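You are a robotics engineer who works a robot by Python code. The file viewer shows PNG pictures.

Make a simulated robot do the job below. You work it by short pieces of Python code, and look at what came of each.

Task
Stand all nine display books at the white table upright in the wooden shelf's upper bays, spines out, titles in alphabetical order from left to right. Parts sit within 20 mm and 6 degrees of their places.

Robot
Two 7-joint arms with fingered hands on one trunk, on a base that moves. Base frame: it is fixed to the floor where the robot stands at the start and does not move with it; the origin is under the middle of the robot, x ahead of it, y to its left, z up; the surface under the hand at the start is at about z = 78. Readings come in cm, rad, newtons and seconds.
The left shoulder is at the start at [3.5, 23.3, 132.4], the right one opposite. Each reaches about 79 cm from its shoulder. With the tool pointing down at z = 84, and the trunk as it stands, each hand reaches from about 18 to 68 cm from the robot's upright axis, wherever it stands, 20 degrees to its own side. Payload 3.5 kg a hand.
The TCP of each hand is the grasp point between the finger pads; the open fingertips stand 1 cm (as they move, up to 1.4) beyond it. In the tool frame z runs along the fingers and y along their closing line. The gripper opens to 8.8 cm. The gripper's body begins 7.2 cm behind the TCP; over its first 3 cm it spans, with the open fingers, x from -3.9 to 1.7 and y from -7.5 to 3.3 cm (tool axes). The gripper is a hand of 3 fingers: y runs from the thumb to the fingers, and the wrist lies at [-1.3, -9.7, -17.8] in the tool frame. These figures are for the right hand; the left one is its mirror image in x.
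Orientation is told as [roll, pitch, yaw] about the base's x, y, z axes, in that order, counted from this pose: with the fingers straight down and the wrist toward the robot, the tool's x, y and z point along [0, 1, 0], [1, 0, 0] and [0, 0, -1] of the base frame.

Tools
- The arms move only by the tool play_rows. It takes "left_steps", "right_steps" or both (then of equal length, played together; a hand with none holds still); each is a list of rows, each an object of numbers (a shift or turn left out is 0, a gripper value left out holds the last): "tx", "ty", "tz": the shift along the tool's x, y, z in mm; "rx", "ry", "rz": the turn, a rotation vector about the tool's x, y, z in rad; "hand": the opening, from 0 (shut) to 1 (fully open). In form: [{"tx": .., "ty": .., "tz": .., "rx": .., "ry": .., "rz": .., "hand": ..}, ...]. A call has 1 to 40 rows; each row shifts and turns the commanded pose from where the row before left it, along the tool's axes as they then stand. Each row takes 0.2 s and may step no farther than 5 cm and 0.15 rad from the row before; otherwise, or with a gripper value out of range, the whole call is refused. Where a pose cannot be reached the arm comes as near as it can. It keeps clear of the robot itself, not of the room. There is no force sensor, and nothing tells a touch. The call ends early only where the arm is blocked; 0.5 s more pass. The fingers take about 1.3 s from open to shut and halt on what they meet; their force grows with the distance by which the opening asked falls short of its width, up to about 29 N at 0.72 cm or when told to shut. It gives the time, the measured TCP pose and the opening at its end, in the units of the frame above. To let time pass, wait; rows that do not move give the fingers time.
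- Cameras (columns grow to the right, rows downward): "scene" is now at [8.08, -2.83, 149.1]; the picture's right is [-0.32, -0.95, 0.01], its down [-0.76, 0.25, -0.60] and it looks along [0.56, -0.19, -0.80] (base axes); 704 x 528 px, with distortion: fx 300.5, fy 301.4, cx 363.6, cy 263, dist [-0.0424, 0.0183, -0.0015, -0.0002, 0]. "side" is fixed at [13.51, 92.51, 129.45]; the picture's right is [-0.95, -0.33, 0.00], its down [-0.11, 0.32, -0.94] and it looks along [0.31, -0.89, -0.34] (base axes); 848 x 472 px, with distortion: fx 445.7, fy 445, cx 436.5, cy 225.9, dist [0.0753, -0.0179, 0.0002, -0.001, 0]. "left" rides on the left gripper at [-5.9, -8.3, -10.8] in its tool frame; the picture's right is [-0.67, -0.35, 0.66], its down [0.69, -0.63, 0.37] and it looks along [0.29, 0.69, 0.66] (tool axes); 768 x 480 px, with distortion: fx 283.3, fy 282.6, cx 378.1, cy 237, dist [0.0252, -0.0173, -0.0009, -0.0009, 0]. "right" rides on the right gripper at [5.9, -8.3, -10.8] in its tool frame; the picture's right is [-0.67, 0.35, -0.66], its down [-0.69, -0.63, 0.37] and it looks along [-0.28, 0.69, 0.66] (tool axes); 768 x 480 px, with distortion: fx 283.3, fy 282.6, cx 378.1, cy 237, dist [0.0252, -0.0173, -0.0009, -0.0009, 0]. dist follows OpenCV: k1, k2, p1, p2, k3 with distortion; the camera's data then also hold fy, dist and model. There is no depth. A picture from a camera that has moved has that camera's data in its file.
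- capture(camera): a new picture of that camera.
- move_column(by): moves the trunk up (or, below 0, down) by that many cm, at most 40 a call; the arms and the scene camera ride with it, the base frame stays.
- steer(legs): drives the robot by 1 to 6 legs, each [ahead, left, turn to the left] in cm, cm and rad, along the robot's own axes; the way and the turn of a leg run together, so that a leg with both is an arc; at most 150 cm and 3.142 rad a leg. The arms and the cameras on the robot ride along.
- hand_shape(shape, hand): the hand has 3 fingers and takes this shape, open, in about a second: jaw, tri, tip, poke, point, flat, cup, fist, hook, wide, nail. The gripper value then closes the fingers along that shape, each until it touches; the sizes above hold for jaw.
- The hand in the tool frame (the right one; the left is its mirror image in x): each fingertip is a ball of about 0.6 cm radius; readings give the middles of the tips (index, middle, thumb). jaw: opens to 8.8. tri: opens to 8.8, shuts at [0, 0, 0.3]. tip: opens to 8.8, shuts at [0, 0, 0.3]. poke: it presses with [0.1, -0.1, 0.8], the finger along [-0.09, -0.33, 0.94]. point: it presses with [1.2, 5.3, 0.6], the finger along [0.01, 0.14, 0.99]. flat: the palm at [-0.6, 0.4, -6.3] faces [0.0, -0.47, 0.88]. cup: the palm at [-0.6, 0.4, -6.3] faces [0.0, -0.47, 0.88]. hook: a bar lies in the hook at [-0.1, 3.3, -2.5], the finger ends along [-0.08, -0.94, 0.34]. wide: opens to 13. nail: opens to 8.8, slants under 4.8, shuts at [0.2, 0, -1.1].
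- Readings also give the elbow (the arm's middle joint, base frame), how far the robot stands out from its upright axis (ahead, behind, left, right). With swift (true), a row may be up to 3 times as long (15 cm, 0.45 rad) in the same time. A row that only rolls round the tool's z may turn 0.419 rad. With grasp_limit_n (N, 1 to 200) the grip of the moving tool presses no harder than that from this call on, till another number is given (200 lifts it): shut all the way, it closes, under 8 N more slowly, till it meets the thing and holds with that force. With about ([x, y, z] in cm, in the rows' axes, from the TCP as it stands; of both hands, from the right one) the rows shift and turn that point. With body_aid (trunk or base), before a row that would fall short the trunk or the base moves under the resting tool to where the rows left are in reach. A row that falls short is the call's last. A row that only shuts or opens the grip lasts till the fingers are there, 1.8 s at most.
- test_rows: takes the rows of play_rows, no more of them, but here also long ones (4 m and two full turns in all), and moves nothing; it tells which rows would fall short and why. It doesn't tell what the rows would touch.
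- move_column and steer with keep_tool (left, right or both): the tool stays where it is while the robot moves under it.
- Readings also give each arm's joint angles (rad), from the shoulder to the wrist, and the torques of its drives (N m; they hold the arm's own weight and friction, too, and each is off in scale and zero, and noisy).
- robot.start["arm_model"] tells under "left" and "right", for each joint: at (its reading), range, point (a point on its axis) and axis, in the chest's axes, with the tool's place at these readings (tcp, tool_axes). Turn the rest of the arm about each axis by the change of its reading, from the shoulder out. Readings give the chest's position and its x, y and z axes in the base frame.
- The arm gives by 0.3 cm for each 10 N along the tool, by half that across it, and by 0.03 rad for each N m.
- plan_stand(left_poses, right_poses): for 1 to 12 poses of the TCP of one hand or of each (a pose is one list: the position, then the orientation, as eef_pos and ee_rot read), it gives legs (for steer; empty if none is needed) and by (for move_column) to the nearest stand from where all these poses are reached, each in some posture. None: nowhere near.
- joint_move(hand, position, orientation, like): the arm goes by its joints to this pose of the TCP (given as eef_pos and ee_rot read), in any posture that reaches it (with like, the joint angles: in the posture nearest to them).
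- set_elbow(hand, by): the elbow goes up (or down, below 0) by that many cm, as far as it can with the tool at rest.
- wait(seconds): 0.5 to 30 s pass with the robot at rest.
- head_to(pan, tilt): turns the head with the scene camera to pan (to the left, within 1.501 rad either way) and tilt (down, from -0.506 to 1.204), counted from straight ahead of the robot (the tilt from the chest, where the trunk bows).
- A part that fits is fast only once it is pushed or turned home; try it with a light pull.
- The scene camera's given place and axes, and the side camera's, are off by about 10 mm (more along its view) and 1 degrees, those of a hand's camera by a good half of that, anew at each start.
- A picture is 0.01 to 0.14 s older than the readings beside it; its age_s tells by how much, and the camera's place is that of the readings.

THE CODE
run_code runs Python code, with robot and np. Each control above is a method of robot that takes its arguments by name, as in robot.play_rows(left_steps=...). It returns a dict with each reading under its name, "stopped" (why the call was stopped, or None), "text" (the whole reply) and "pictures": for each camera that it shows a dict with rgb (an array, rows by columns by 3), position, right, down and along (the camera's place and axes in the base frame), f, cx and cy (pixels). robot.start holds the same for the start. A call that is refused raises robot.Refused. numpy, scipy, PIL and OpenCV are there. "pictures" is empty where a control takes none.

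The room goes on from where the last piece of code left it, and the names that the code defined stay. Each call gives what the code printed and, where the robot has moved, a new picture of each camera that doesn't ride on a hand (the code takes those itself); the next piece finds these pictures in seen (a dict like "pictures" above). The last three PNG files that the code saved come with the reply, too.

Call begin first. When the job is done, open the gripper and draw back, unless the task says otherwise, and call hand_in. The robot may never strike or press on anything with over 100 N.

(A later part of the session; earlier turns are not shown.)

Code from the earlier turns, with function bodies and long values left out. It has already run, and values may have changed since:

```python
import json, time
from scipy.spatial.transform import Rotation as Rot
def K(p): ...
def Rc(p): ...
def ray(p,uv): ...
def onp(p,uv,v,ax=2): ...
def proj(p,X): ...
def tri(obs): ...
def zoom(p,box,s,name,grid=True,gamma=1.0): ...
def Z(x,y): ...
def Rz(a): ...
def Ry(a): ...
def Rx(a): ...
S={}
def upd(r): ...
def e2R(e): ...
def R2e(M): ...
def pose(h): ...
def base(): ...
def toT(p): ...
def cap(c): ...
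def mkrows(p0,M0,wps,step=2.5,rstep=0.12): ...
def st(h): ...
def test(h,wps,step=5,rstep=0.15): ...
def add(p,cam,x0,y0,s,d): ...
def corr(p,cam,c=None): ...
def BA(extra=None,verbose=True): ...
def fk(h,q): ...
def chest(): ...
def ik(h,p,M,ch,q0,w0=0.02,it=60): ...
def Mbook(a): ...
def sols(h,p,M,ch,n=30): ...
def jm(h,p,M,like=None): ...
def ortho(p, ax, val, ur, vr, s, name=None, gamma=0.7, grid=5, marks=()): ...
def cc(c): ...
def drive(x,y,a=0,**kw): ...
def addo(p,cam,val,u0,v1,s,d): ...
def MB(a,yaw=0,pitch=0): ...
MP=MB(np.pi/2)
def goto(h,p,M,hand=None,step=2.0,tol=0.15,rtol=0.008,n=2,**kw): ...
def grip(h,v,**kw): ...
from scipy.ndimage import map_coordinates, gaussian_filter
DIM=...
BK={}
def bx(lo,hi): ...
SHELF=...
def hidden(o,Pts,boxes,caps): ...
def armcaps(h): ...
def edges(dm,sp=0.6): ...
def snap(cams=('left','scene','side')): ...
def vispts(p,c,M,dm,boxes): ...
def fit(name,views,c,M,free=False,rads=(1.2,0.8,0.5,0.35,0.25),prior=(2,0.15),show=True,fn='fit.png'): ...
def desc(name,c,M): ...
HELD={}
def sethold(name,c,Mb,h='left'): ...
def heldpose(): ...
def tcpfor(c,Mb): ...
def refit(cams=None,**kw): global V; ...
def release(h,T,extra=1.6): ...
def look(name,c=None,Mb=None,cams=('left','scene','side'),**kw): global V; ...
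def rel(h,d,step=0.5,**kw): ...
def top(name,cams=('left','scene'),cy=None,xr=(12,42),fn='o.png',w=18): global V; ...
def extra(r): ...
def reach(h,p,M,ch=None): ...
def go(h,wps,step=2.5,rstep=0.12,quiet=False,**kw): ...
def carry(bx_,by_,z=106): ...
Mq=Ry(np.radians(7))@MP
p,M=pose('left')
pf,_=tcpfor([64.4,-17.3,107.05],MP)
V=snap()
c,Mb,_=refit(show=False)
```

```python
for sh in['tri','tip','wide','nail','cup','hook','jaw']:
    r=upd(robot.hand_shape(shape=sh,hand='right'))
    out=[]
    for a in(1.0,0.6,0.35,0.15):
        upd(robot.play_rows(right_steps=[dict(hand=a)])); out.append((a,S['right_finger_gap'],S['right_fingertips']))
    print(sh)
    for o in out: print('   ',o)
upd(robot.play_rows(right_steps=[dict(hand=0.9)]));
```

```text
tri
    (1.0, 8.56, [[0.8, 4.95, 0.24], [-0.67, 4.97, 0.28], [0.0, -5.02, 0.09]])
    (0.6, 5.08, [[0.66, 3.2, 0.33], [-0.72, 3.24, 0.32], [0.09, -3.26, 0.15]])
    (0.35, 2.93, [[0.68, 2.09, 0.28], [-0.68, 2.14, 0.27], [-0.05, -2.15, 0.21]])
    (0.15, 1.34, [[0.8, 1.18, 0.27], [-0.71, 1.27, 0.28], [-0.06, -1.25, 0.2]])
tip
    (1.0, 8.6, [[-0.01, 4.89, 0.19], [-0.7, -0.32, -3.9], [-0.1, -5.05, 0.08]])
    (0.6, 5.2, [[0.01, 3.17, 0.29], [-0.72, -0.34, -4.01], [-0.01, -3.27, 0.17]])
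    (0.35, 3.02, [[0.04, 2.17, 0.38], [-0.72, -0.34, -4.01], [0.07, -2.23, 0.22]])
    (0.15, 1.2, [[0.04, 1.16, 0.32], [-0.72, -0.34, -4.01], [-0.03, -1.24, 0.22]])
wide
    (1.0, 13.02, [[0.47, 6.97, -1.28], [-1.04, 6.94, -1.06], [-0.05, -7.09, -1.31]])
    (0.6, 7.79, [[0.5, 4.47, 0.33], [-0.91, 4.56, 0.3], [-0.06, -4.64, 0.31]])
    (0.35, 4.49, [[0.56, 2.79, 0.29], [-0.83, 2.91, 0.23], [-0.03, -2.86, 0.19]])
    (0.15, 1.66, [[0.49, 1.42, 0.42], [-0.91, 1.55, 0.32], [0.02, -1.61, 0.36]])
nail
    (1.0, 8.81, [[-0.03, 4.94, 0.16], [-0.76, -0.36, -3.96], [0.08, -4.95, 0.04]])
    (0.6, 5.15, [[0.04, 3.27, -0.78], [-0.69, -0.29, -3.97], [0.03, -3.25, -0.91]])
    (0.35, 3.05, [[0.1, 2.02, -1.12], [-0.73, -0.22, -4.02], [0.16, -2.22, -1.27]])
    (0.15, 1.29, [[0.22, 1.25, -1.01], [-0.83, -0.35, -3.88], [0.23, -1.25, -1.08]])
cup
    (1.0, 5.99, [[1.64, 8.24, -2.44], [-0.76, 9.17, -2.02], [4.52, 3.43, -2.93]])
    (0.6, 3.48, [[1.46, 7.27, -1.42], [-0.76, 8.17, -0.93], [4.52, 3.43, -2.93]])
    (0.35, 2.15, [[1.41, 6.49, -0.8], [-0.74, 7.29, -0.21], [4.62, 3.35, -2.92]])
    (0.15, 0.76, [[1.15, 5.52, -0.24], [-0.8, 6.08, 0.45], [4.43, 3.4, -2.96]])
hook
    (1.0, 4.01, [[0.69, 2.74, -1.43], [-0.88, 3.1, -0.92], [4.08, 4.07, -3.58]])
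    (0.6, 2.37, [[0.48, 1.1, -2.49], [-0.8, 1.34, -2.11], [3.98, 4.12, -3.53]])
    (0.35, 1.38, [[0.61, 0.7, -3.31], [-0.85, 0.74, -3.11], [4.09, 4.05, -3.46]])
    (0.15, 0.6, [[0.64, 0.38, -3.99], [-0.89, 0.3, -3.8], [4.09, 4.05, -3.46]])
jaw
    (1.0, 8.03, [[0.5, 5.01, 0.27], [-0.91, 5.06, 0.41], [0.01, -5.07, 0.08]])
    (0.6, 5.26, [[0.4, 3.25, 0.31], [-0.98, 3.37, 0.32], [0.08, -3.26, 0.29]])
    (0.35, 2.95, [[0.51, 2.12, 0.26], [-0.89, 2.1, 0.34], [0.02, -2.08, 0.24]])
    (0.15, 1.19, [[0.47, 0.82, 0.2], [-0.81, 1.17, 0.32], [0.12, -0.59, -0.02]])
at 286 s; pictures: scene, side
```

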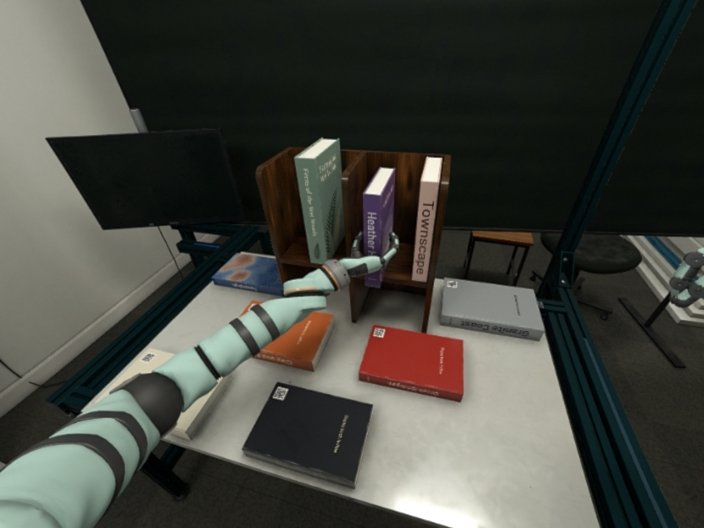

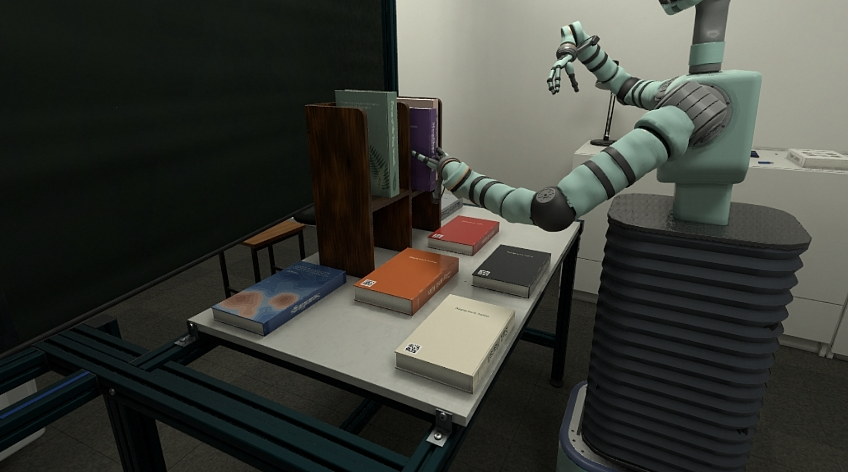

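```python
rel('left',[-8,0,0],step=1,quiet=True)
go('left',[([52,-16.6,107.0],MP)],step=1.5,rstep=0.06,quiet=True)
upd(robot.set_elbow(hand='left',by=-6))
upd(robot.hand_shape(shape='tri',hand='left'))
grip('left',0.65)
def trial(depth,dz,force=200,close=0):
    c,Mb,_=look('heath',show=False)
    goto('left',[c[0]-7.42+depth,c[1],107.05+dz],MP,step=1)
    grip('left',close,grasp_limit_n=force); sethold('heath',c,Mb)
    rel('left',[0,0,2.0],step=0.5,quiet=True)
    refit(show=False); print(S['left_fingertips'])
    for k in range(2):
        p,M=pose('left'); go('left',[(p+[-5,0,0],M),(p+[-5,-1.5,0],M),(p+[0,-1.5,0],M),(p,M)],step=0.7,quiet=True)
        refit(show=(k==1)); print(S['left_fingertips'],S['left_finger_gap'])
trial(4.2,0)
```

```text
gap 5.67 [[-0.74, 3.34, 0.44], [0.72, 3.43, 0.38], [-0.03, -3.37, 0.23]] None [ 51.9  -16.65 107.12]
heath c [ 63.81 -16.68 107.14] dims [22.4   3.35 14.85] n [129, 133, 119] medres 0.3
 heath: lean(top right+) 0.6 pitch(top in+) 0.0 yaw -0.8; min [ 56.35 -18.61  95.92] max [ 71.28 -14.75 118.36]
left at [ 60.69 -16.74 107.07] err [ 0.1  -0.06  0.02] rot err deg [-0.23  0.28 -0.07] gap 5.8 q [0.778, 0.674, -0.51, 1.531, 1.192, -0.283, -1.695] elbz 103.6
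gap 2.45 [[-0.62, 2.0, 0.36], [0.78, 2.0, 0.26], [-0.01, -2.09, 0.22]] None [ 60.7  -16.73 107.04]
 in hand t [ 0.12 -0.07  3.11] rot [-0.71  0.22  0.69]
heath c [ 63.97 -16.4  108.68] dims [22.4   3.35 14.85] n [138, 169, 98] medres 0.35
 heath: lean(top right+) -1.8 pitch(top in+) 7.3 yaw 0.0; min [ 55.18 -18.47  96.58] max [ 72.75 -14.32 120.77]
 in hand t [-0.29 -0.13  3.42] rot [-0.04 -7.25 -1.75]
[[-0.62, 2.0, 0.36], [0.78, 2.0, 0.26], [-0.11, -2.15, 0.24]]
heath c [ 64.11 -16.37 108.57] dims [22.4   3.35 14.85] n [138, 166, 96] medres 0.34
 heath: lean(top right+) -1.0 pitch(top in+) 6.9 yaw -0.0; min [ 55.39 -18.29  96.53] max [ 72.83 -14.46 120.6 ]
 in hand t [-0.34 -0.28  3.35] rot [-0.06 -6.87 -0.88]
[[-0.73, 2.02, 0.29], [1.05, 1.92, 0.34], [0.15, -2.2, 0.19]] 2.42
heath c [ 64.06 -16.48 108.48] dims [22.4   3.35 14.85] n [137, 178, 89] medres 0.31
 heath: lean(top right+) -2.0 pitch(top in+) 9.0 yaw -1.8; min [ 54.91 -18.82  96.2 ] max [ 73.2  -14.15 120.76]
 in hand t [-0.61 -0.15  3.16] rot [-1.8  -9.03 -2.02]
[[-0.63, 1.86, 0.22], [0.53, 1.81, 0.23], [-0.16, -2.32, 0.31]] 2.4
at 309 s; pictures: scene, side, fit.png
```

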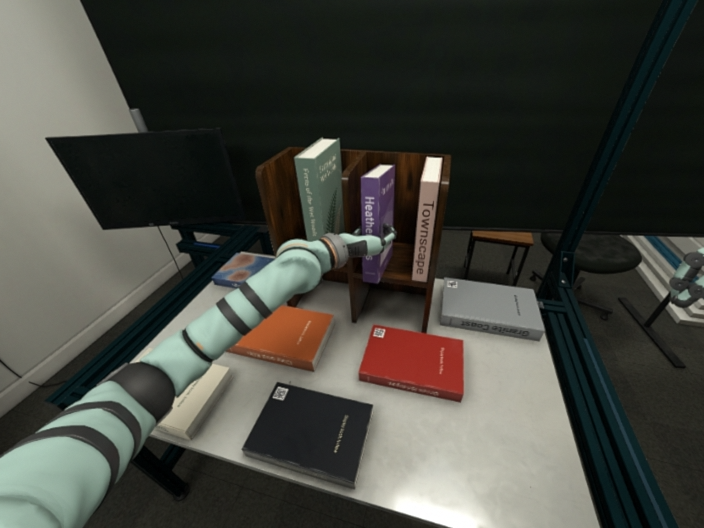

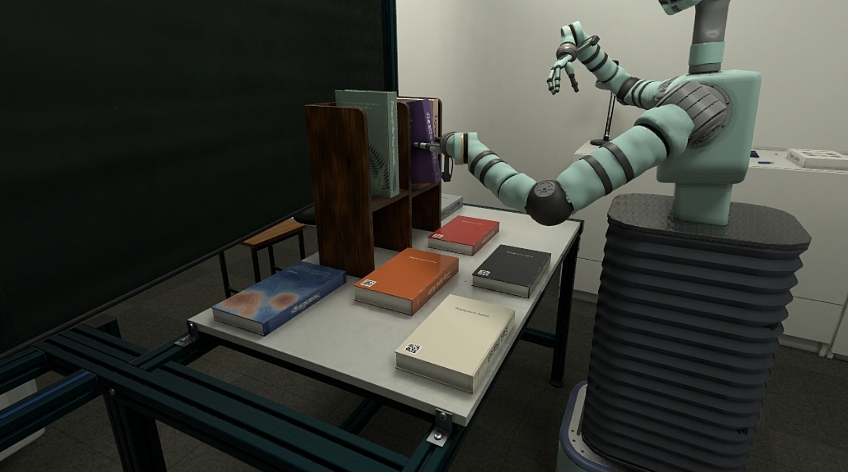

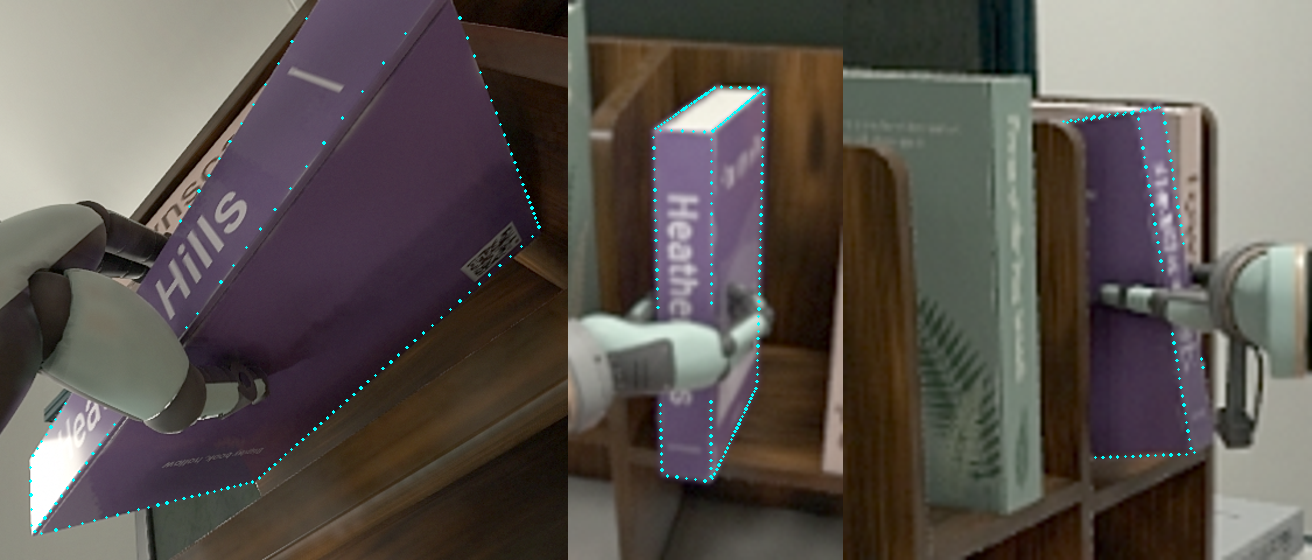

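```python
def setdown():
    c,Mb=heldpose()
    go('left',[tcpfor([64.0,-16.6,107.4],Ry(0.03)@MP)],step=0.4,rstep=0.025,quiet=True)
    go('left',[tcpfor([64.0,-16.6,107.0],MP)],step=0.3,rstep=0.025,quiet=True)
    c,Mb,_=refit(show=False)
    e=np.degrees(Rot.from_matrix(Mb@MP.T).as_rotvec())
    if abs(e[0])>1.5:
        go('left',[tcpfor([c[0],c[1]+np.radians(e[0])*11.2,107.05],MP)],step=0.3,rstep=0.02,quiet=True); c,Mb,_=refit(show=False)
    release('left',3.35,2.2); BK['heath']=(c,Mb)
setdown()
trial(4.2,0,force=16)
```

```text
heath c [ 64.21 -16.41 107.15] dims [22.4   3.35 14.85] n [138, 142, 98] medres 0.29
 heath: lean(top right+) 4.8 pitch(top in+) -0.2 yaw 0.8; min [ 56.73 -19.07  95.82] max [ 71.68 -13.74 118.48]
 in hand t [-0.56 -0.29  3.37] rot [-1.07 -9.08  2.96]
heath c [ 64.09 -15.6  107.09] dims [22.4   3.35 14.85] n [137, 159, 91] medres 0.37
 heath: lean(top right+) -0.4 pitch(top in+) -0.6 yaw -0.8; min [ 56.52 -17.5   95.81] max [ 71.66 -13.7  118.38]
 in hand t [-0.48 -0.15  3.16] rot [-2.03 -8.47  2.59]
gap 5.61 [[-0.74, 3.43, 0.36], [0.72, 3.45, 0.35], [-0.03, -3.54, 0.3]]
heath c [ 64.2  -15.74 107.07] dims [22.4   3.35 14.85] n [121, 152, 91] medres 0.29
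 heath: lean(top right+) 0.2 pitch(top in+) -0.4 yaw -0.6; min [ 56.67 -17.56  95.82] max [ 71.72 -13.91 118.32]
left at [ 60.96 -15.65 107.2 ] err [-0.01  0.08  0.15] rot err deg [-0.34  0.05  0.16] gap 5.61 q [0.798, 0.728, -0.56, 1.522, 1.22, -0.227, -1.691] elbz 104.66
gap 2.92 [[-0.8, 1.89, 0.29], [0.83, 1.86, 0.33], [0.0, -2.24, 0.22]] None [ 61.   -15.65 107.16]
 in hand t [-0.08  0.08  3.19] rot [-0.77  0.47  0.53]
heath c [ 62.76 -15.71 109.59] dims [22.4   3.35 14.85] n [80, 154, 96] medres 0.47
 heath: lean(top right+) 0.3 pitch(top in+) 0.9 yaw 0.2; min [ 55.15 -17.45  98.27] max [ 70.37 -13.96 120.92]
 in hand t [ 0.44 -0.01  1.93] rot [ 0.01 -0.94  0.53]
[[-0.8, 2.0, 0.28], [0.83, 1.86, 0.33], [-0.06, -2.32, 0.22]]
heath c [ 62.82 -15.71 109.46] dims [22.4   3.35 14.85] n [78, 147, 91] medres 0.57
 heath: lean(top right+) 1.0 pitch(top in+) 2.2 yaw 1.3; min [ 54.95 -17.71  97.96] max [ 70.68 -13.72 120.96]
 in hand t [ 0.3  -0.16  1.83] rot [ 0.98 -2.28  1.21]
[[-0.69, 1.94, 0.33], [0.83, 1.86, 0.33], [0.02, -2.36, 0.12]] 2.88
heath c [ 62.92 -15.77 109.72] dims [22.4   3.35 14.85] n [64, 146, 92] medres 0.49
 heath: lean(top right+) 1.1 pitch(top in+) 1.8 yaw 1.5; min [ 55.12 -17.8   98.26] max [ 70.73 -13.74 121.17]
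 in hand t [ 0.55 -0.06  1.99] rot [ 1.27 -1.92  1.22]
[[-0.69, 1.94, 0.33], [0.77, 1.89, 0.29], [0.02, -2.36, 0.12]] 2.82
at 329 s; pictures: scene, side, fit.png
```

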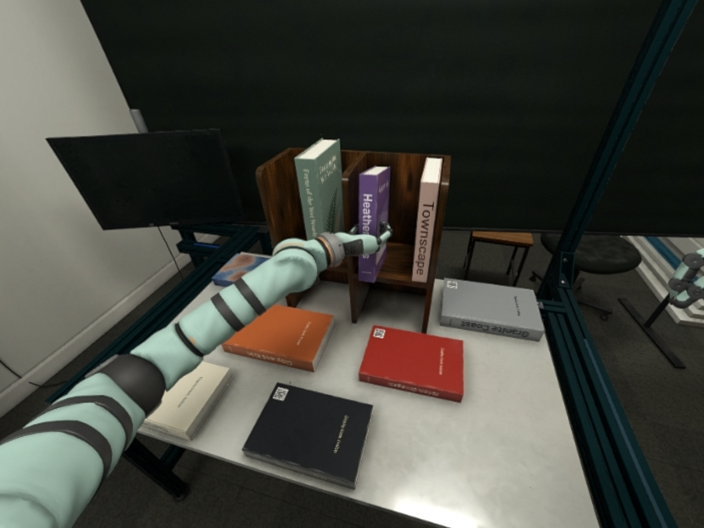

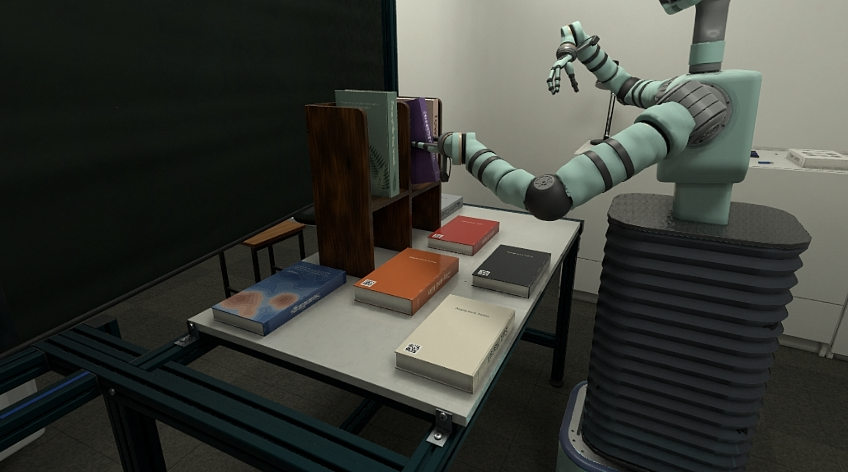

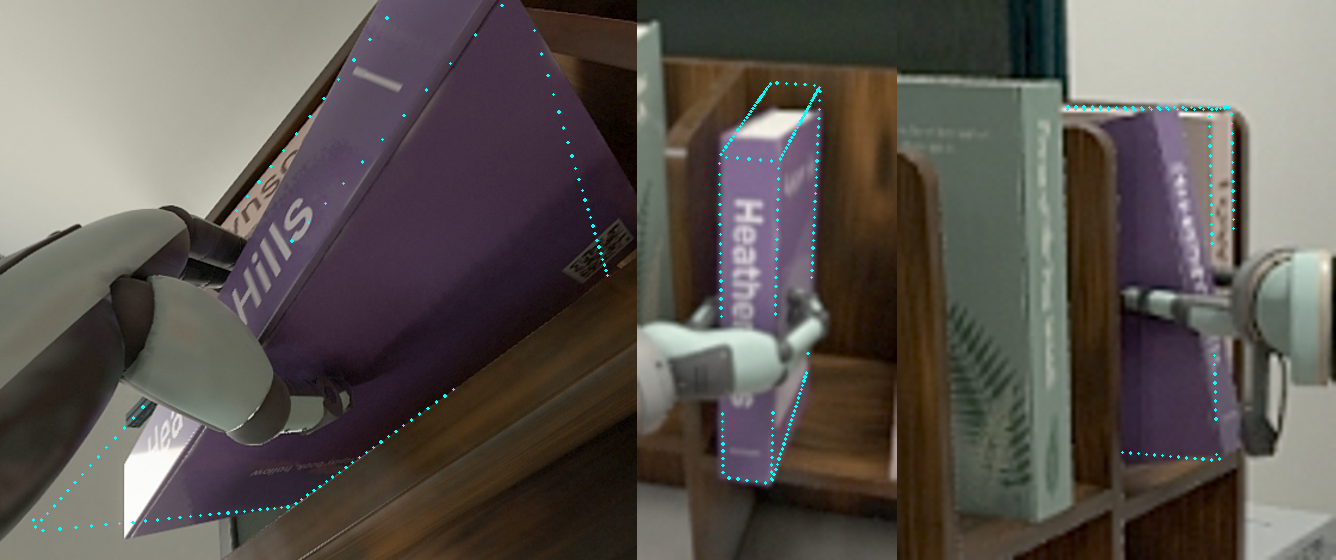

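```python
def escore(name,views,c,M):
    dm=np.array(DIM[name]); tot=[]
    boxes=SHELF+[(v[0],v[1],DIM[k]) for k,v in BK.items() if k!=name]
    for p in views:
        if 'gx' not in p:
            sg=2.5 if p['cam'] in('left','right') else 1.2
            p['gx']=gaussian_filter(p['g'],(sg,sg,0),order=(0,1,0))*sg; p['gy']=gaussian_filter(p['g'],(sg,sg,0),order=(1,0,0))*sg
        key=('vp',name)
        if key not in p: p[key]=vispts(p,c,M,dm,boxes)
        Pl,Dl=p[key]
        if len(Pl)<10: continue
        W=Pl@M.T+c; uv=proj(p,W); t=proj(p,W+0.1*Dl@M.T)-uv; t/=np.linalg.norm(t,axis=1)[:,None]
        Hh,Ww=p['rgb'].shape[:2]; u=np.clip(uv[:,0].round(),0,Ww-1).astype(int); v=np.clip(uv[:,1].round(),0,Hh-1).astype(int)
        gn=np.linalg.norm(-p['gx'][v,u]*t[:,1:2]+p['gy'][v,u]*t[:,0:1],axis=1); gt=np.linalg.norm(p['gx'][v,u]*t[:,0:1]+p['gy'][v,u]*t[:,1:2],axis=1)
        tot.append(np.mean(np.minimum(np.maximum(gn-1.5*gt,0),0.035)))
    return np.mean(tot)
def refit(cams=None,search=True,**kw):
    global V
    V=snap(cams or (HELD['h'],'scene','side')); c,Mb=heldpose(); name=HELD['name']; p,M=pose(HELD['h']); pv=p+M@np.array([0,0,.3])
    starts=[(c,Mb)]
    if search:
        escore(name,V,c,Mb); cand=[]
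        for a in np.radians(np.arange(-22,10.1,1.5)):
            for b in np.radians(np.arange(-8,8.1,2)):
                for dx in(0,-0.5):
                    Rr=Rot.from_rotvec(Mb[:,1]*a).as_matrix()@Rot.from_rotvec(M[:,2]*b).as_matrix()
                    c2=pv+Rr@(c-pv)+dx*M[:,0]; cand.append((escore(name,V,c2,Rr@Mb),c2,Rr@Mb))
        cand.sort(key=lambda t:-t[0]); starts=[(t[1],t[2]) for t in cand[:2]]+starts
    import io,contextlib
    res=[]
    for c0,M0 in starts:
        with contextlib.redirect_stdout(io.StringIO()): c1,M1,dm=fit(name,V,c0,M0,show=False,rads=(0.8,0.5,0.3))
        res.append((escore(name,V,c1,M1),c1,M1))
    res.sort(key=lambda t:-t[0])
    c,Mb,dm=fit(name,V,res[0][1],res[0][2],rads=(0.35,0.25),**kw); print(' scores',[round(r[0]*1000,1) for r in res]); desc(name,c,Mb); sethold(name,c,Mb,HELD['h']); return c,Mb,dm
t0=time.time(); refit(); print(time.time()-t0)
```

```text
heath c [ 62.93 -15.54 108.8 ] dims [22.4   3.35 14.85] n [61, 164, 62] medres 0.39
 scores [np.float64(21.5), np.float64(21.4), np.float64(20.8)]
 heath: lean(top right+) -0.6 pitch(top in+) 13.6 yaw 2.6; min [ 53.01 -17.67  96.16] max [ 72.84 -13.41 121.45]
 in hand t [-0.37 -0.3   1.99] rot [  2.36 -13.76  -0.47]
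10.274962186813354
at 329 s; pictures: fit.png
```

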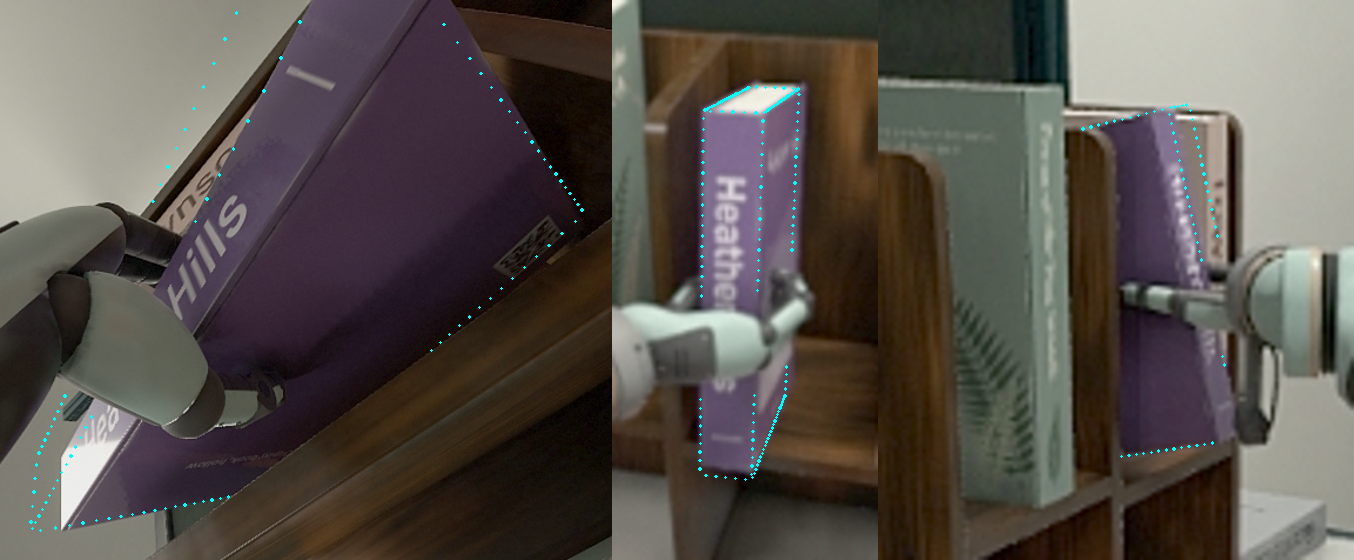

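```python
HELD['t']=np.array([-0.08,-0.1,3.19]); HELD['R']=np.eye(3)
refit();
```

```text
heath c [ 64.22 -15.44 108.45] dims [22.4   3.35 14.85] n [96, 166, 72] medres 0.32
 scores [np.float64(27.2), np.float64(27.0), np.float64(19.0)]
 heath: lean(top right+) -0.5 pitch(top in+) 12.7 yaw 0.6; min [ 54.51 -17.25  95.88] max [ 73.93 -13.63 121.02]
 in hand t [-0.73 -0.39  3.28] rot [  0.3  -12.81  -0.41]
at 329 s; pictures: fit.png
```

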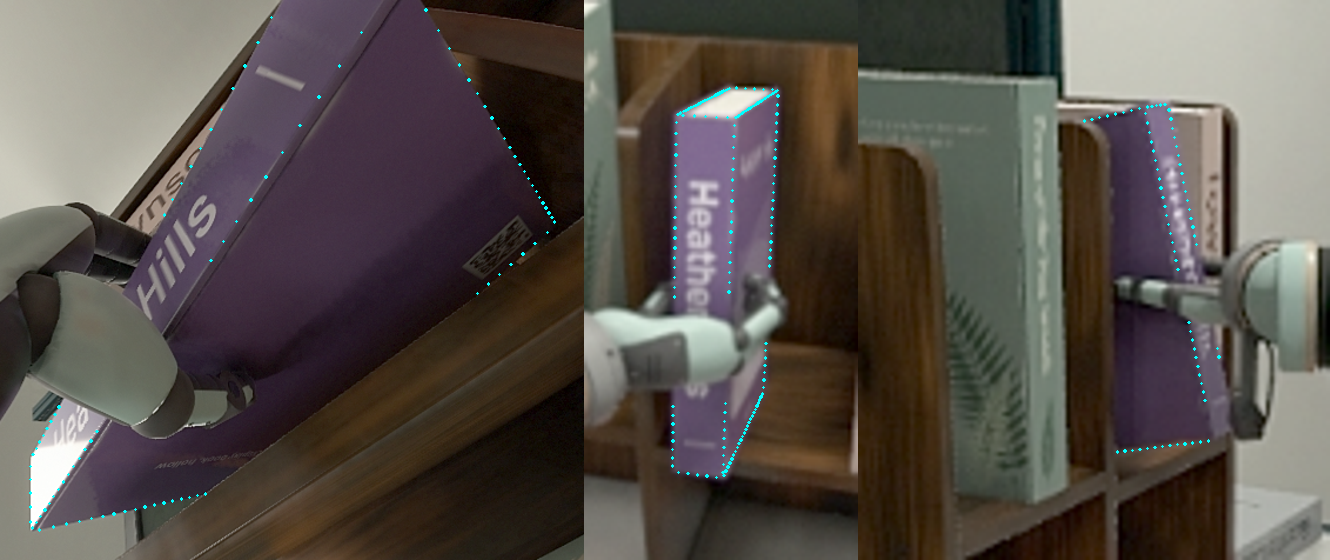

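```python
def setdown():
    p,M=pose('left'); pf,_=tcpfor([64.0,-16.0,107.03],MP)
    go('left',[(pf,M)],step=0.3,quiet=True)
    V=snap(); c,Mb,_=fit('heath',V,[64,-16,107.05],MP,show=False); desc('heath',c,Mb); sethold('heath',c,Mb)
    e=np.degrees(Rot.from_matrix(Mb@MP.T).as_rotvec())
    if abs(e[0])>1.5:
        go('left',[tcpfor([c[0],c[1]+np.radians(e[0])*11.2,107.05],MP)],step=0.3,rstep=0.02,quiet=True); c,Mb,_=refit(show=False,search=False)
    release('left',3.35,2.2); BK['heath']=(c,Mb)
setdown()
trial(4.4,2,force=23)
```

```text
heath c [ 63.79 -15.93 107.  ] dims [22.4   3.35 14.85] n [137, 155, 100] medres 0.31
 heath: lean(top right+) 0.6 pitch(top in+) -0.0 yaw 1.1; min [ 56.34 -17.81  95.78] max [ 71.24 -14.04 118.23]
 in hand t [-0.02 -0.29  3.31] rot [ 0.78 -0.26  0.83]
gap 5.6 [[-0.71, 3.39, 0.45], [0.72, 3.41, 0.26], [-0.08, -3.51, 0.13]]
heath c [ 63.74 -15.84 107.11] dims [22.4   3.35 14.85] n [128, 148, 101] medres 0.32
 heath: lean(top right+) 0.4 pitch(top in+) -0.3 yaw 1.2; min [ 56.23 -17.71  95.85] max [ 71.25 -13.97 118.36]
left at [ 60.8  -15.71 108.85] err [ 0.08  0.14 -0.2 ] rot err deg [-0.11 -0.01  0.1 ] gap 5.67 q [0.812, 0.738, -0.536, 1.559, 1.141, -0.281, -1.576] elbz 105.24
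gap 2.72 [[-0.74, 2.06, 0.34], [0.72, 2.05, 0.33], [0.02, -2.08, 0.18]] None [ 60.81 -15.7  108.86]
 in hand t [-1.75  0.12  2.93] rot [1.07 0.31 0.55]
heath c [ 63.68 -15.76 108.82] dims [22.4   3.35 14.85] n [105, 168, 100] medres 0.33
 scores [np.float64(27.9), np.float64(27.6), np.float64(24.3)]
 heath: lean(top right+) -1.1 pitch(top in+) 5.8 yaw 0.8; min [ 55.15 -17.72  96.89] max [ 72.21 -13.8  120.74]
 in hand t [-2.17 -0.29  2.84] rot [ 0.67 -5.85 -1.27]
[[-0.74, 2.06, 0.34], [0.6, 2.06, 0.4], [0.02, -2.08, 0.18]]
heath c [ 63.56 -15.64 108.65] dims [22.4   3.35 14.85] n [98, 167, 93] medres 0.32
 scores [np.float64(30.2), np.float64(30.2), np.float64(30.1)]
 heath: lean(top right+) -0.9 pitch(top in+) 6.9 yaw 0.9; min [ 54.83 -17.57  96.62] max [ 72.28 -13.71 120.68]
 in hand t [-2.18 -0.29  2.69] rot [ 0.7  -7.03 -0.92]
[[-0.88, 2.05, 0.24], [0.73, 1.92, 0.33], [-0.13, -2.08, 0.16]] 2.52
heath c [ 63.51 -15.51 108.58] dims [22.4   3.35 14.85] n [87, 167, 74] medres 0.32
 scores [np.float64(30.1), np.float64(29.9), np.float64(29.6)]
 heath: lean(top right+) 0.3 pitch(top in+) 8.4 yaw 1.0; min [ 54.52 -17.32  96.4 ] max [ 72.51 -13.7  120.75]
 in hand t [-2.24 -0.16  2.72] rot [ 0.87 -8.56  0.31]
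[[-0.88, 2.05, 0.24], [0.73, 1.92, 0.33], [0.01, -2.12, 0.33]] 2.51
at 347 s; pictures: scene, side, fit.png
```

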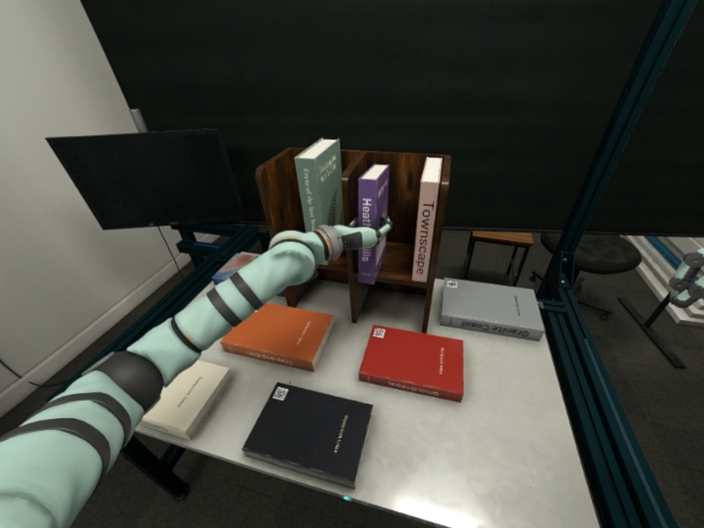

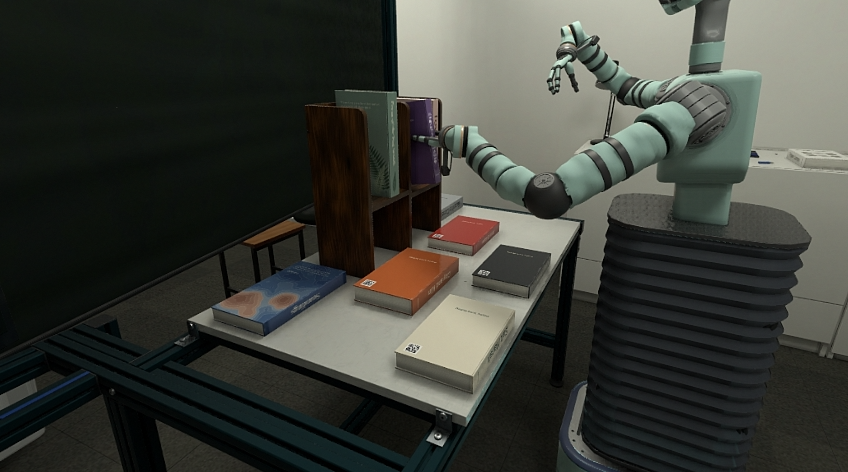

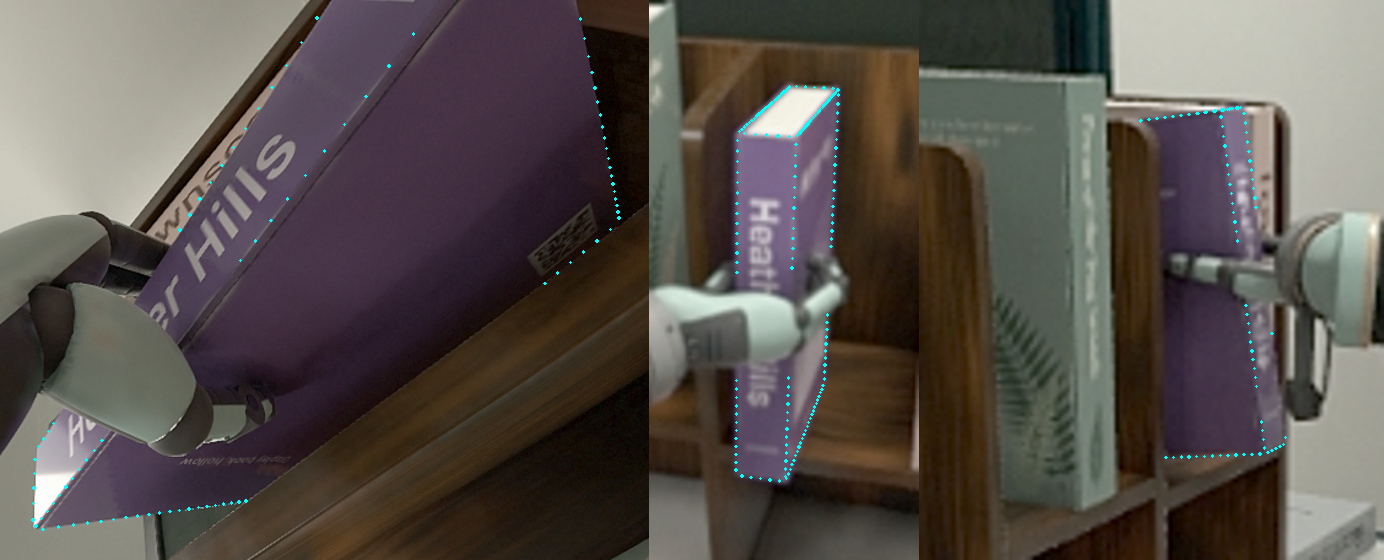

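```python
def attcp(xt,y,z,Mb):
    p,M=tcpfor([0,y,z],Mb); p[0]=xt; return p,M
Mq=Ry(0.04)@MP
go('left',[attcp(59.35,-15.5,108.2,Mq),attcp(59.35,-12.95,107.9,Mq)],step=0.5,rstep=0.025)
refit();
```

```text
left p [ 59.45 -13.19 109.87] x [-0.11  0.01  0.99] y [-0.02 -1.    0.  ] z [ 0.99 -0.02  0.11] gap 2.54 q [0.857, 0.941, -0.749, 1.597, 1.169, 0.044, -1.641] elb [ 17.5   12.83 109.08]
heath c [ 62.37 -13.15 107.92] dims [22.4   3.35 14.85] n [60, 171, 80] medres 0.29
 scores [np.float64(28.2), np.float64(27.9), np.float64(27.8)]
 heath: lean(top right+) -1.5 pitch(top in+) 2.9 yaw -0.6; min [ 54.37 -15.25  96.32] max [ 70.38 -11.04 119.52]
 in hand t [-2.26 -0.12  2.69] rot [ 0.48 -9.15 -1.4 ]
at 350 s; pictures: scene, side, fit.png
```

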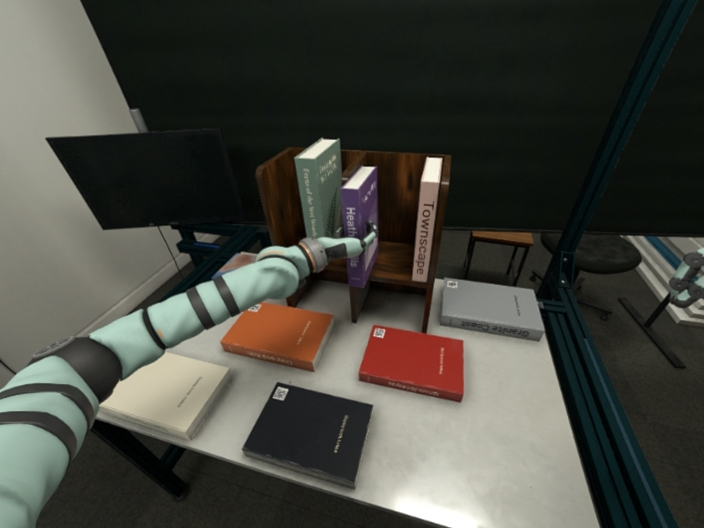

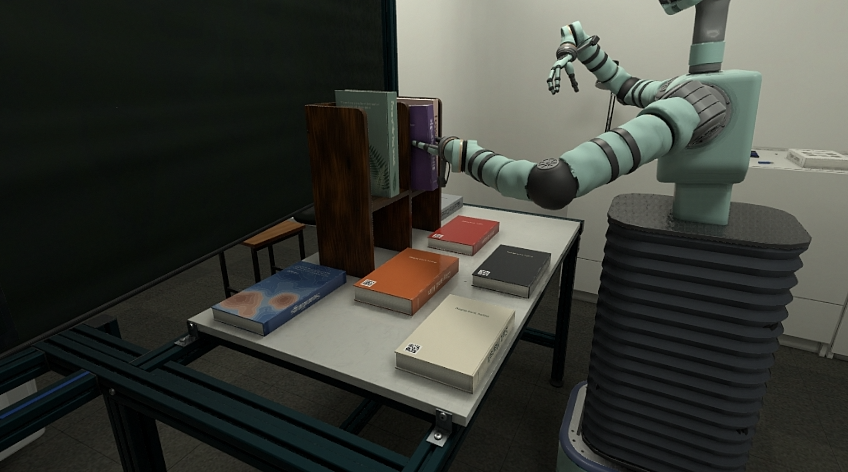

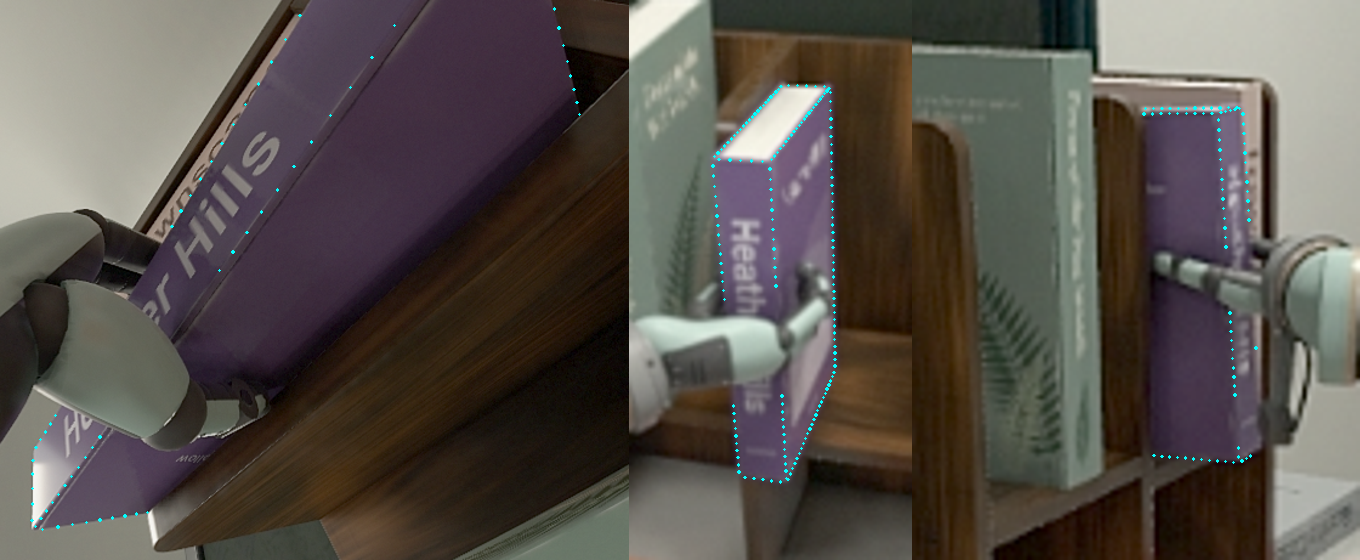

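```python
go('left',[attcp(59.4,-12.65,107.5,MP)],step=0.3,rstep=0.02,quiet=True)
p,M=attcp(59.4,-12.65,107.05,MP); goto('left',p,M,step=0.3,n=1)
c,Mb,_=refit(show=False,search=False)
e=np.degrees(Rot.from_matrix(Mb@MP.T).as_rotvec())
if abs(e[0])<2 and abs(e[1])<2 and c[0]>61.9:
    release('left',3.35,1.6)
    look('heath',c,Mb);
```

```text
left at [ 59.4  -12.75 108.93] err [0.   0.02 0.08] rot err deg [-0.12 -0.37 -0.11] gap 2.55 q [0.853, 0.946, -0.796, 1.573, 1.103, 0.143, -1.677] elbz 108.68
heath c [ 62.48 -12.74 107.1 ] dims [22.4   3.35 14.85] n [57, 166, 81] medres 0.29
 scores [np.float64(28.9)]
 heath: lean(top right+) 0.1 pitch(top in+) 0.2 yaw -0.4; min [ 54.99 -14.54  95.87] max [ 69.97 -10.93 118.34]
 in hand t [-2.31 -0.01  2.73] rot [ 0.15 -9.77 -1.17]
gap 4.92 [[-0.68, 3.2, 0.42], [0.72, 3.11, 0.46], [0.02, -3.17, 0.32]]
heath c [ 62.1  -12.86 106.93] dims [22.4   3.35 14.85] n [49, 161, 73] medres 0.33
 heath: lean(top right+) 0.2 pitch(top in+) 1.6 yaw 0.4; min [ 54.36 -14.58  95.52] max [ 69.83 -11.14 118.34]
at 353 s; pictures: scene, side, fit.png
```

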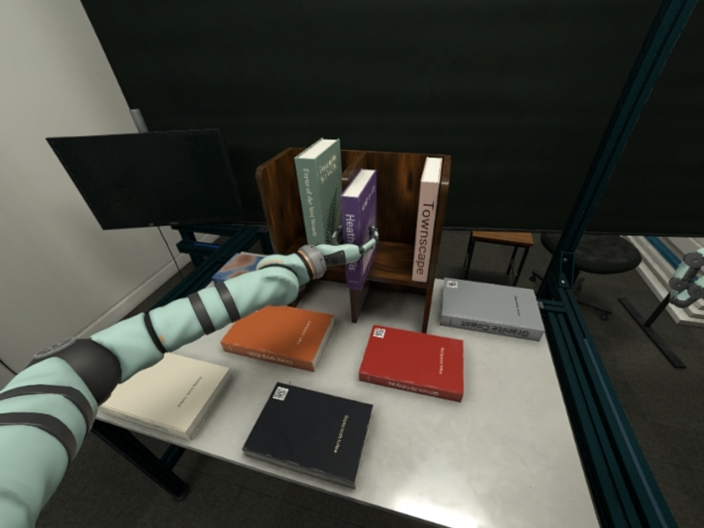

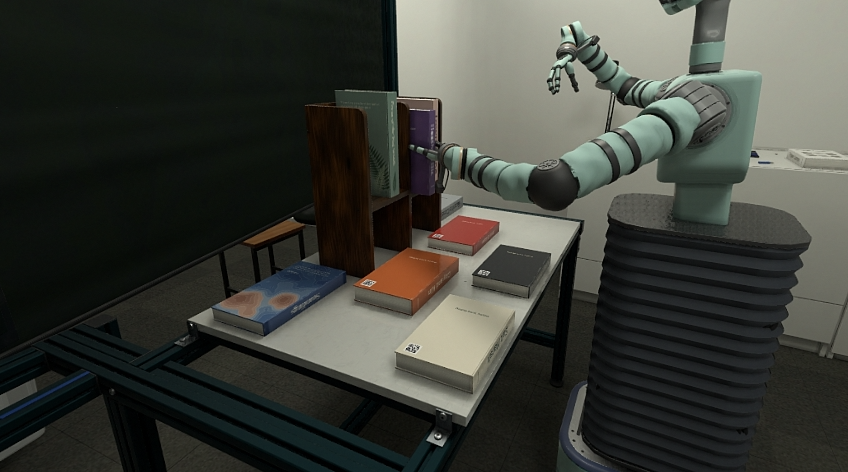

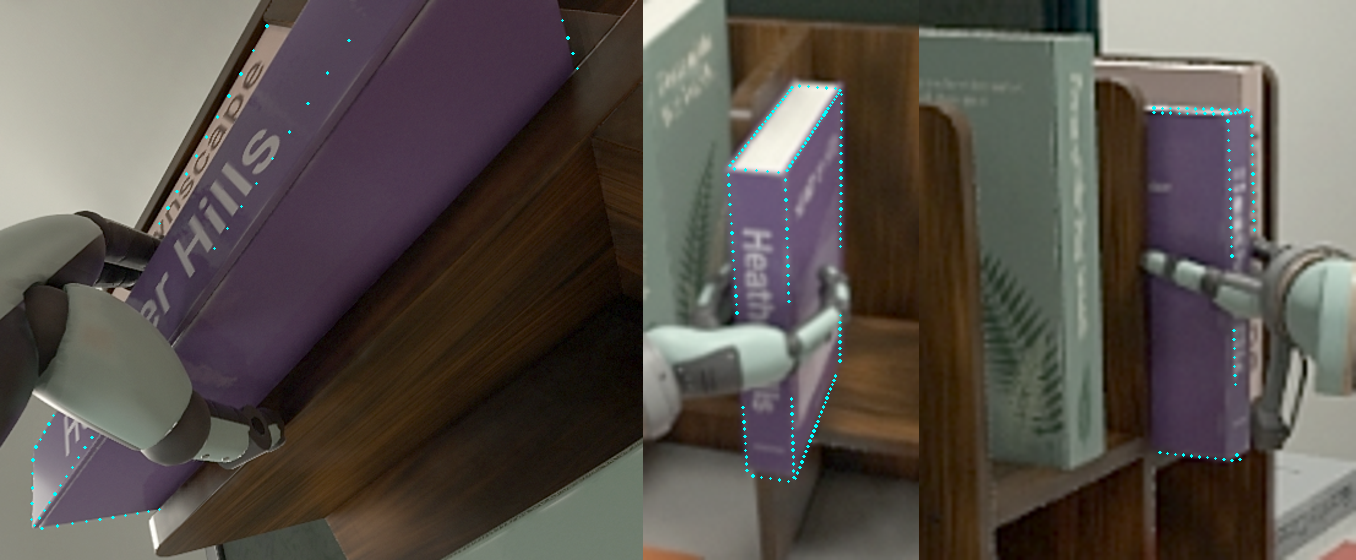

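```python
c=np.array([62.48,-12.74,107.05]); 
rel('left',[-2,0,0],step=0.4,quiet=True)
look('heath',c,MP,rads=(0.4,0.3,0.2),show=False)
rel('left',[-6,0,0],step=0.8,quiet=True)
upd(robot.set_elbow(hand='left',by=-8))
MPU=MB(np.pi/2,pitch=0.05)
go('left',[([51.5,-12.7,100.3],MPU,0.1)],step=1.5,rstep=0.06)
grip('left',0.1)
look('heath',c,MP,rads=(0.5,0.3,0.2));
```

```text
heath c [ 62.41 -12.82 107.  ] dims [22.4   3.35 14.85] n [66, 161, 100] medres 0.31
 heath: lean(top right+) 0.5 pitch(top in+) -0.0 yaw -0.2; min [ 54.96 -14.66  95.78] max [ 69.85 -10.97 118.22]
left p [ 51.38 -12.78 100.32] x [0.05 0.   1.  ] y [ 0. -1.  0.] z [ 1.    0.   -0.05] gap 1.11 q [0.325, 0.234, 0.052, 1.824, 1.351, -0.859, -2.061] elb [ 6.78 -0.96 92.08]
gap 1.11 [[-0.74, 1.04, 0.35], [0.7, 1.02, 0.25], [0.0, -1.08, 0.25]] None [ 51.38 -12.78 100.31]
heath c [ 62.13 -12.87 107.02] dims [22.4   3.35 14.85] n [97, 180, 116] medres 0.49
 heath: lean(top right+) 0.4 pitch(top in+) -0.6 yaw -0.2; min [ 54.57 -14.7   95.73] max [ 69.68 -11.04 118.31]
at 361 s; pictures: scene, side, fit.png
```

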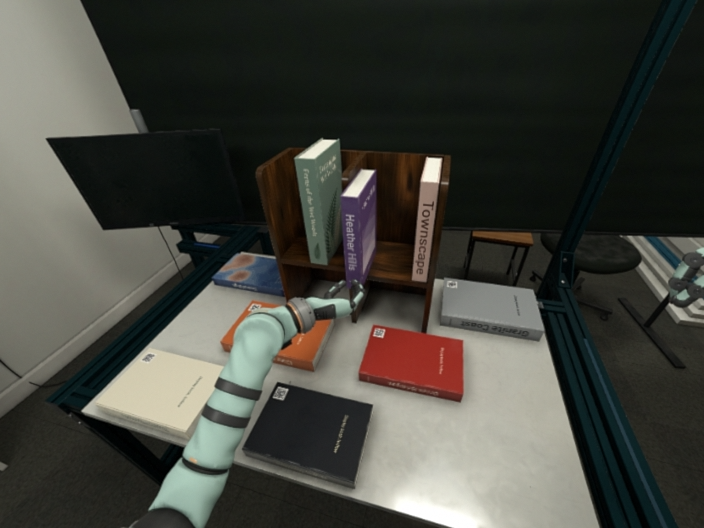

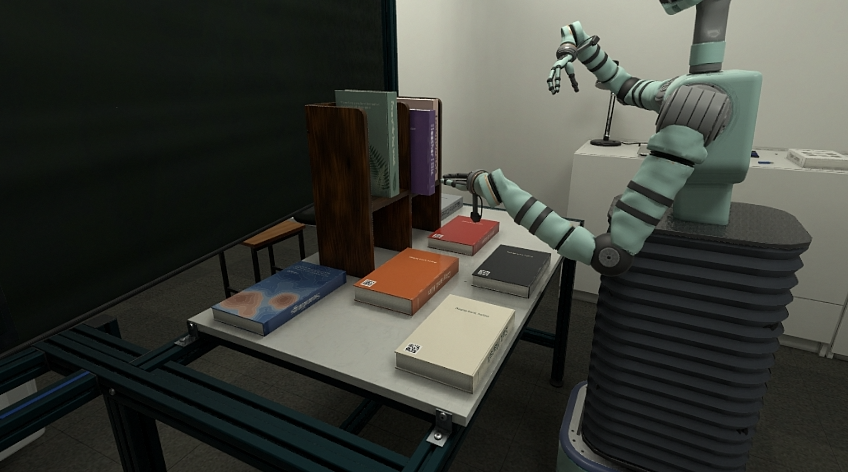

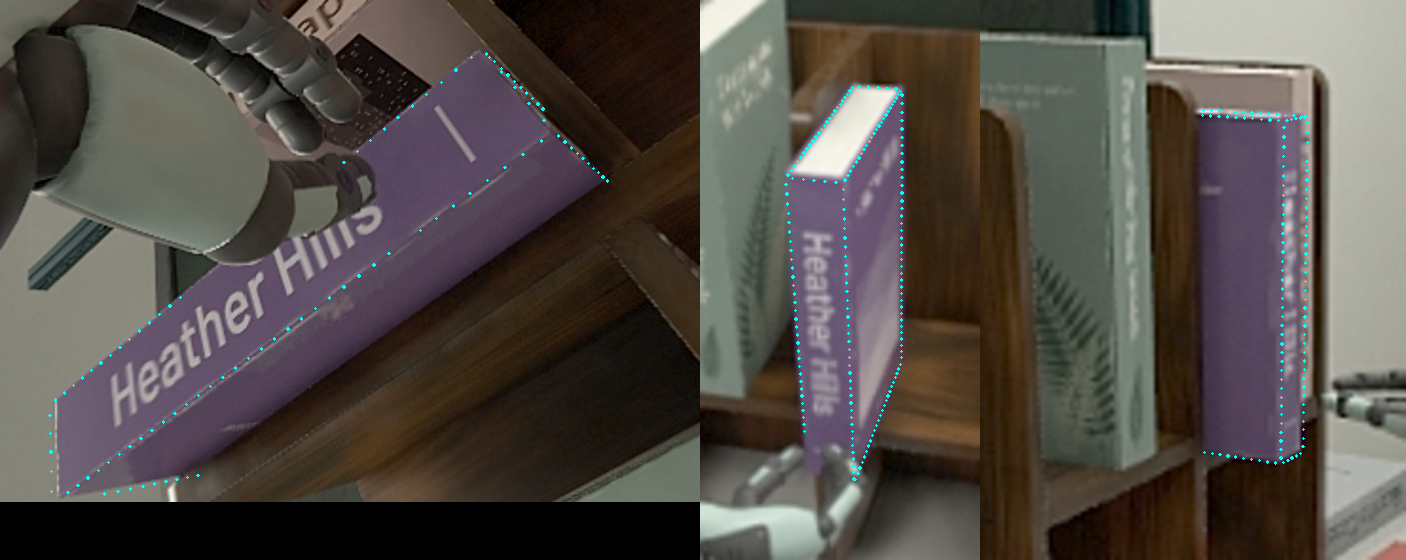

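```python
def push(name,y,zf,xs=61.0,x0=53.0):
    z=zf+4.3
    goto('left',[x0,y,z],MPU,n=1)
    go('left',[([xs-1.0,y,z],MPU)],step=0.5,quiet=True); print(pose('left')[0],S['left_joint torques'])
    go('left',[([xs-5,y,z],MPU),([xs-11,y-2,z+6],MP,0.9)],step=1.5,quiet=True)
    look(name,np.array([xs+DIM[name][2]/2,y,zf+DIM[name][0]/2]),MP,rads=(0.7,0.5,0.3,0.2))
push('heath',-12.8,95.85,x0=52.5)
```

```text
left at [ 52.27 -12.66 100.3 ] err [-0.23  0.14  0.15] rot err deg [0.06 0.16 0.22] gap 1.11 q [0.354, 0.244, 0.052, 1.78, 1.368, -0.85, -2.08] elbz 92.56
[ 60.28 -12.71 100.12] [11.12, 2.63, 1.19, 6.4, 0.21, 0.33, 0.11]
heath c [ 68.43 -12.85 107.08] dims [22.4   3.35 14.85] n [69, 182, 47] medres 0.28
 heath: lean(top right+) 0.0 pitch(top in+) -0.0 yaw -0.6; min [ 60.98 -14.65  95.88] max [ 75.89 -11.06 118.28]
at 368 s; pictures: scene, side, fit.png
```

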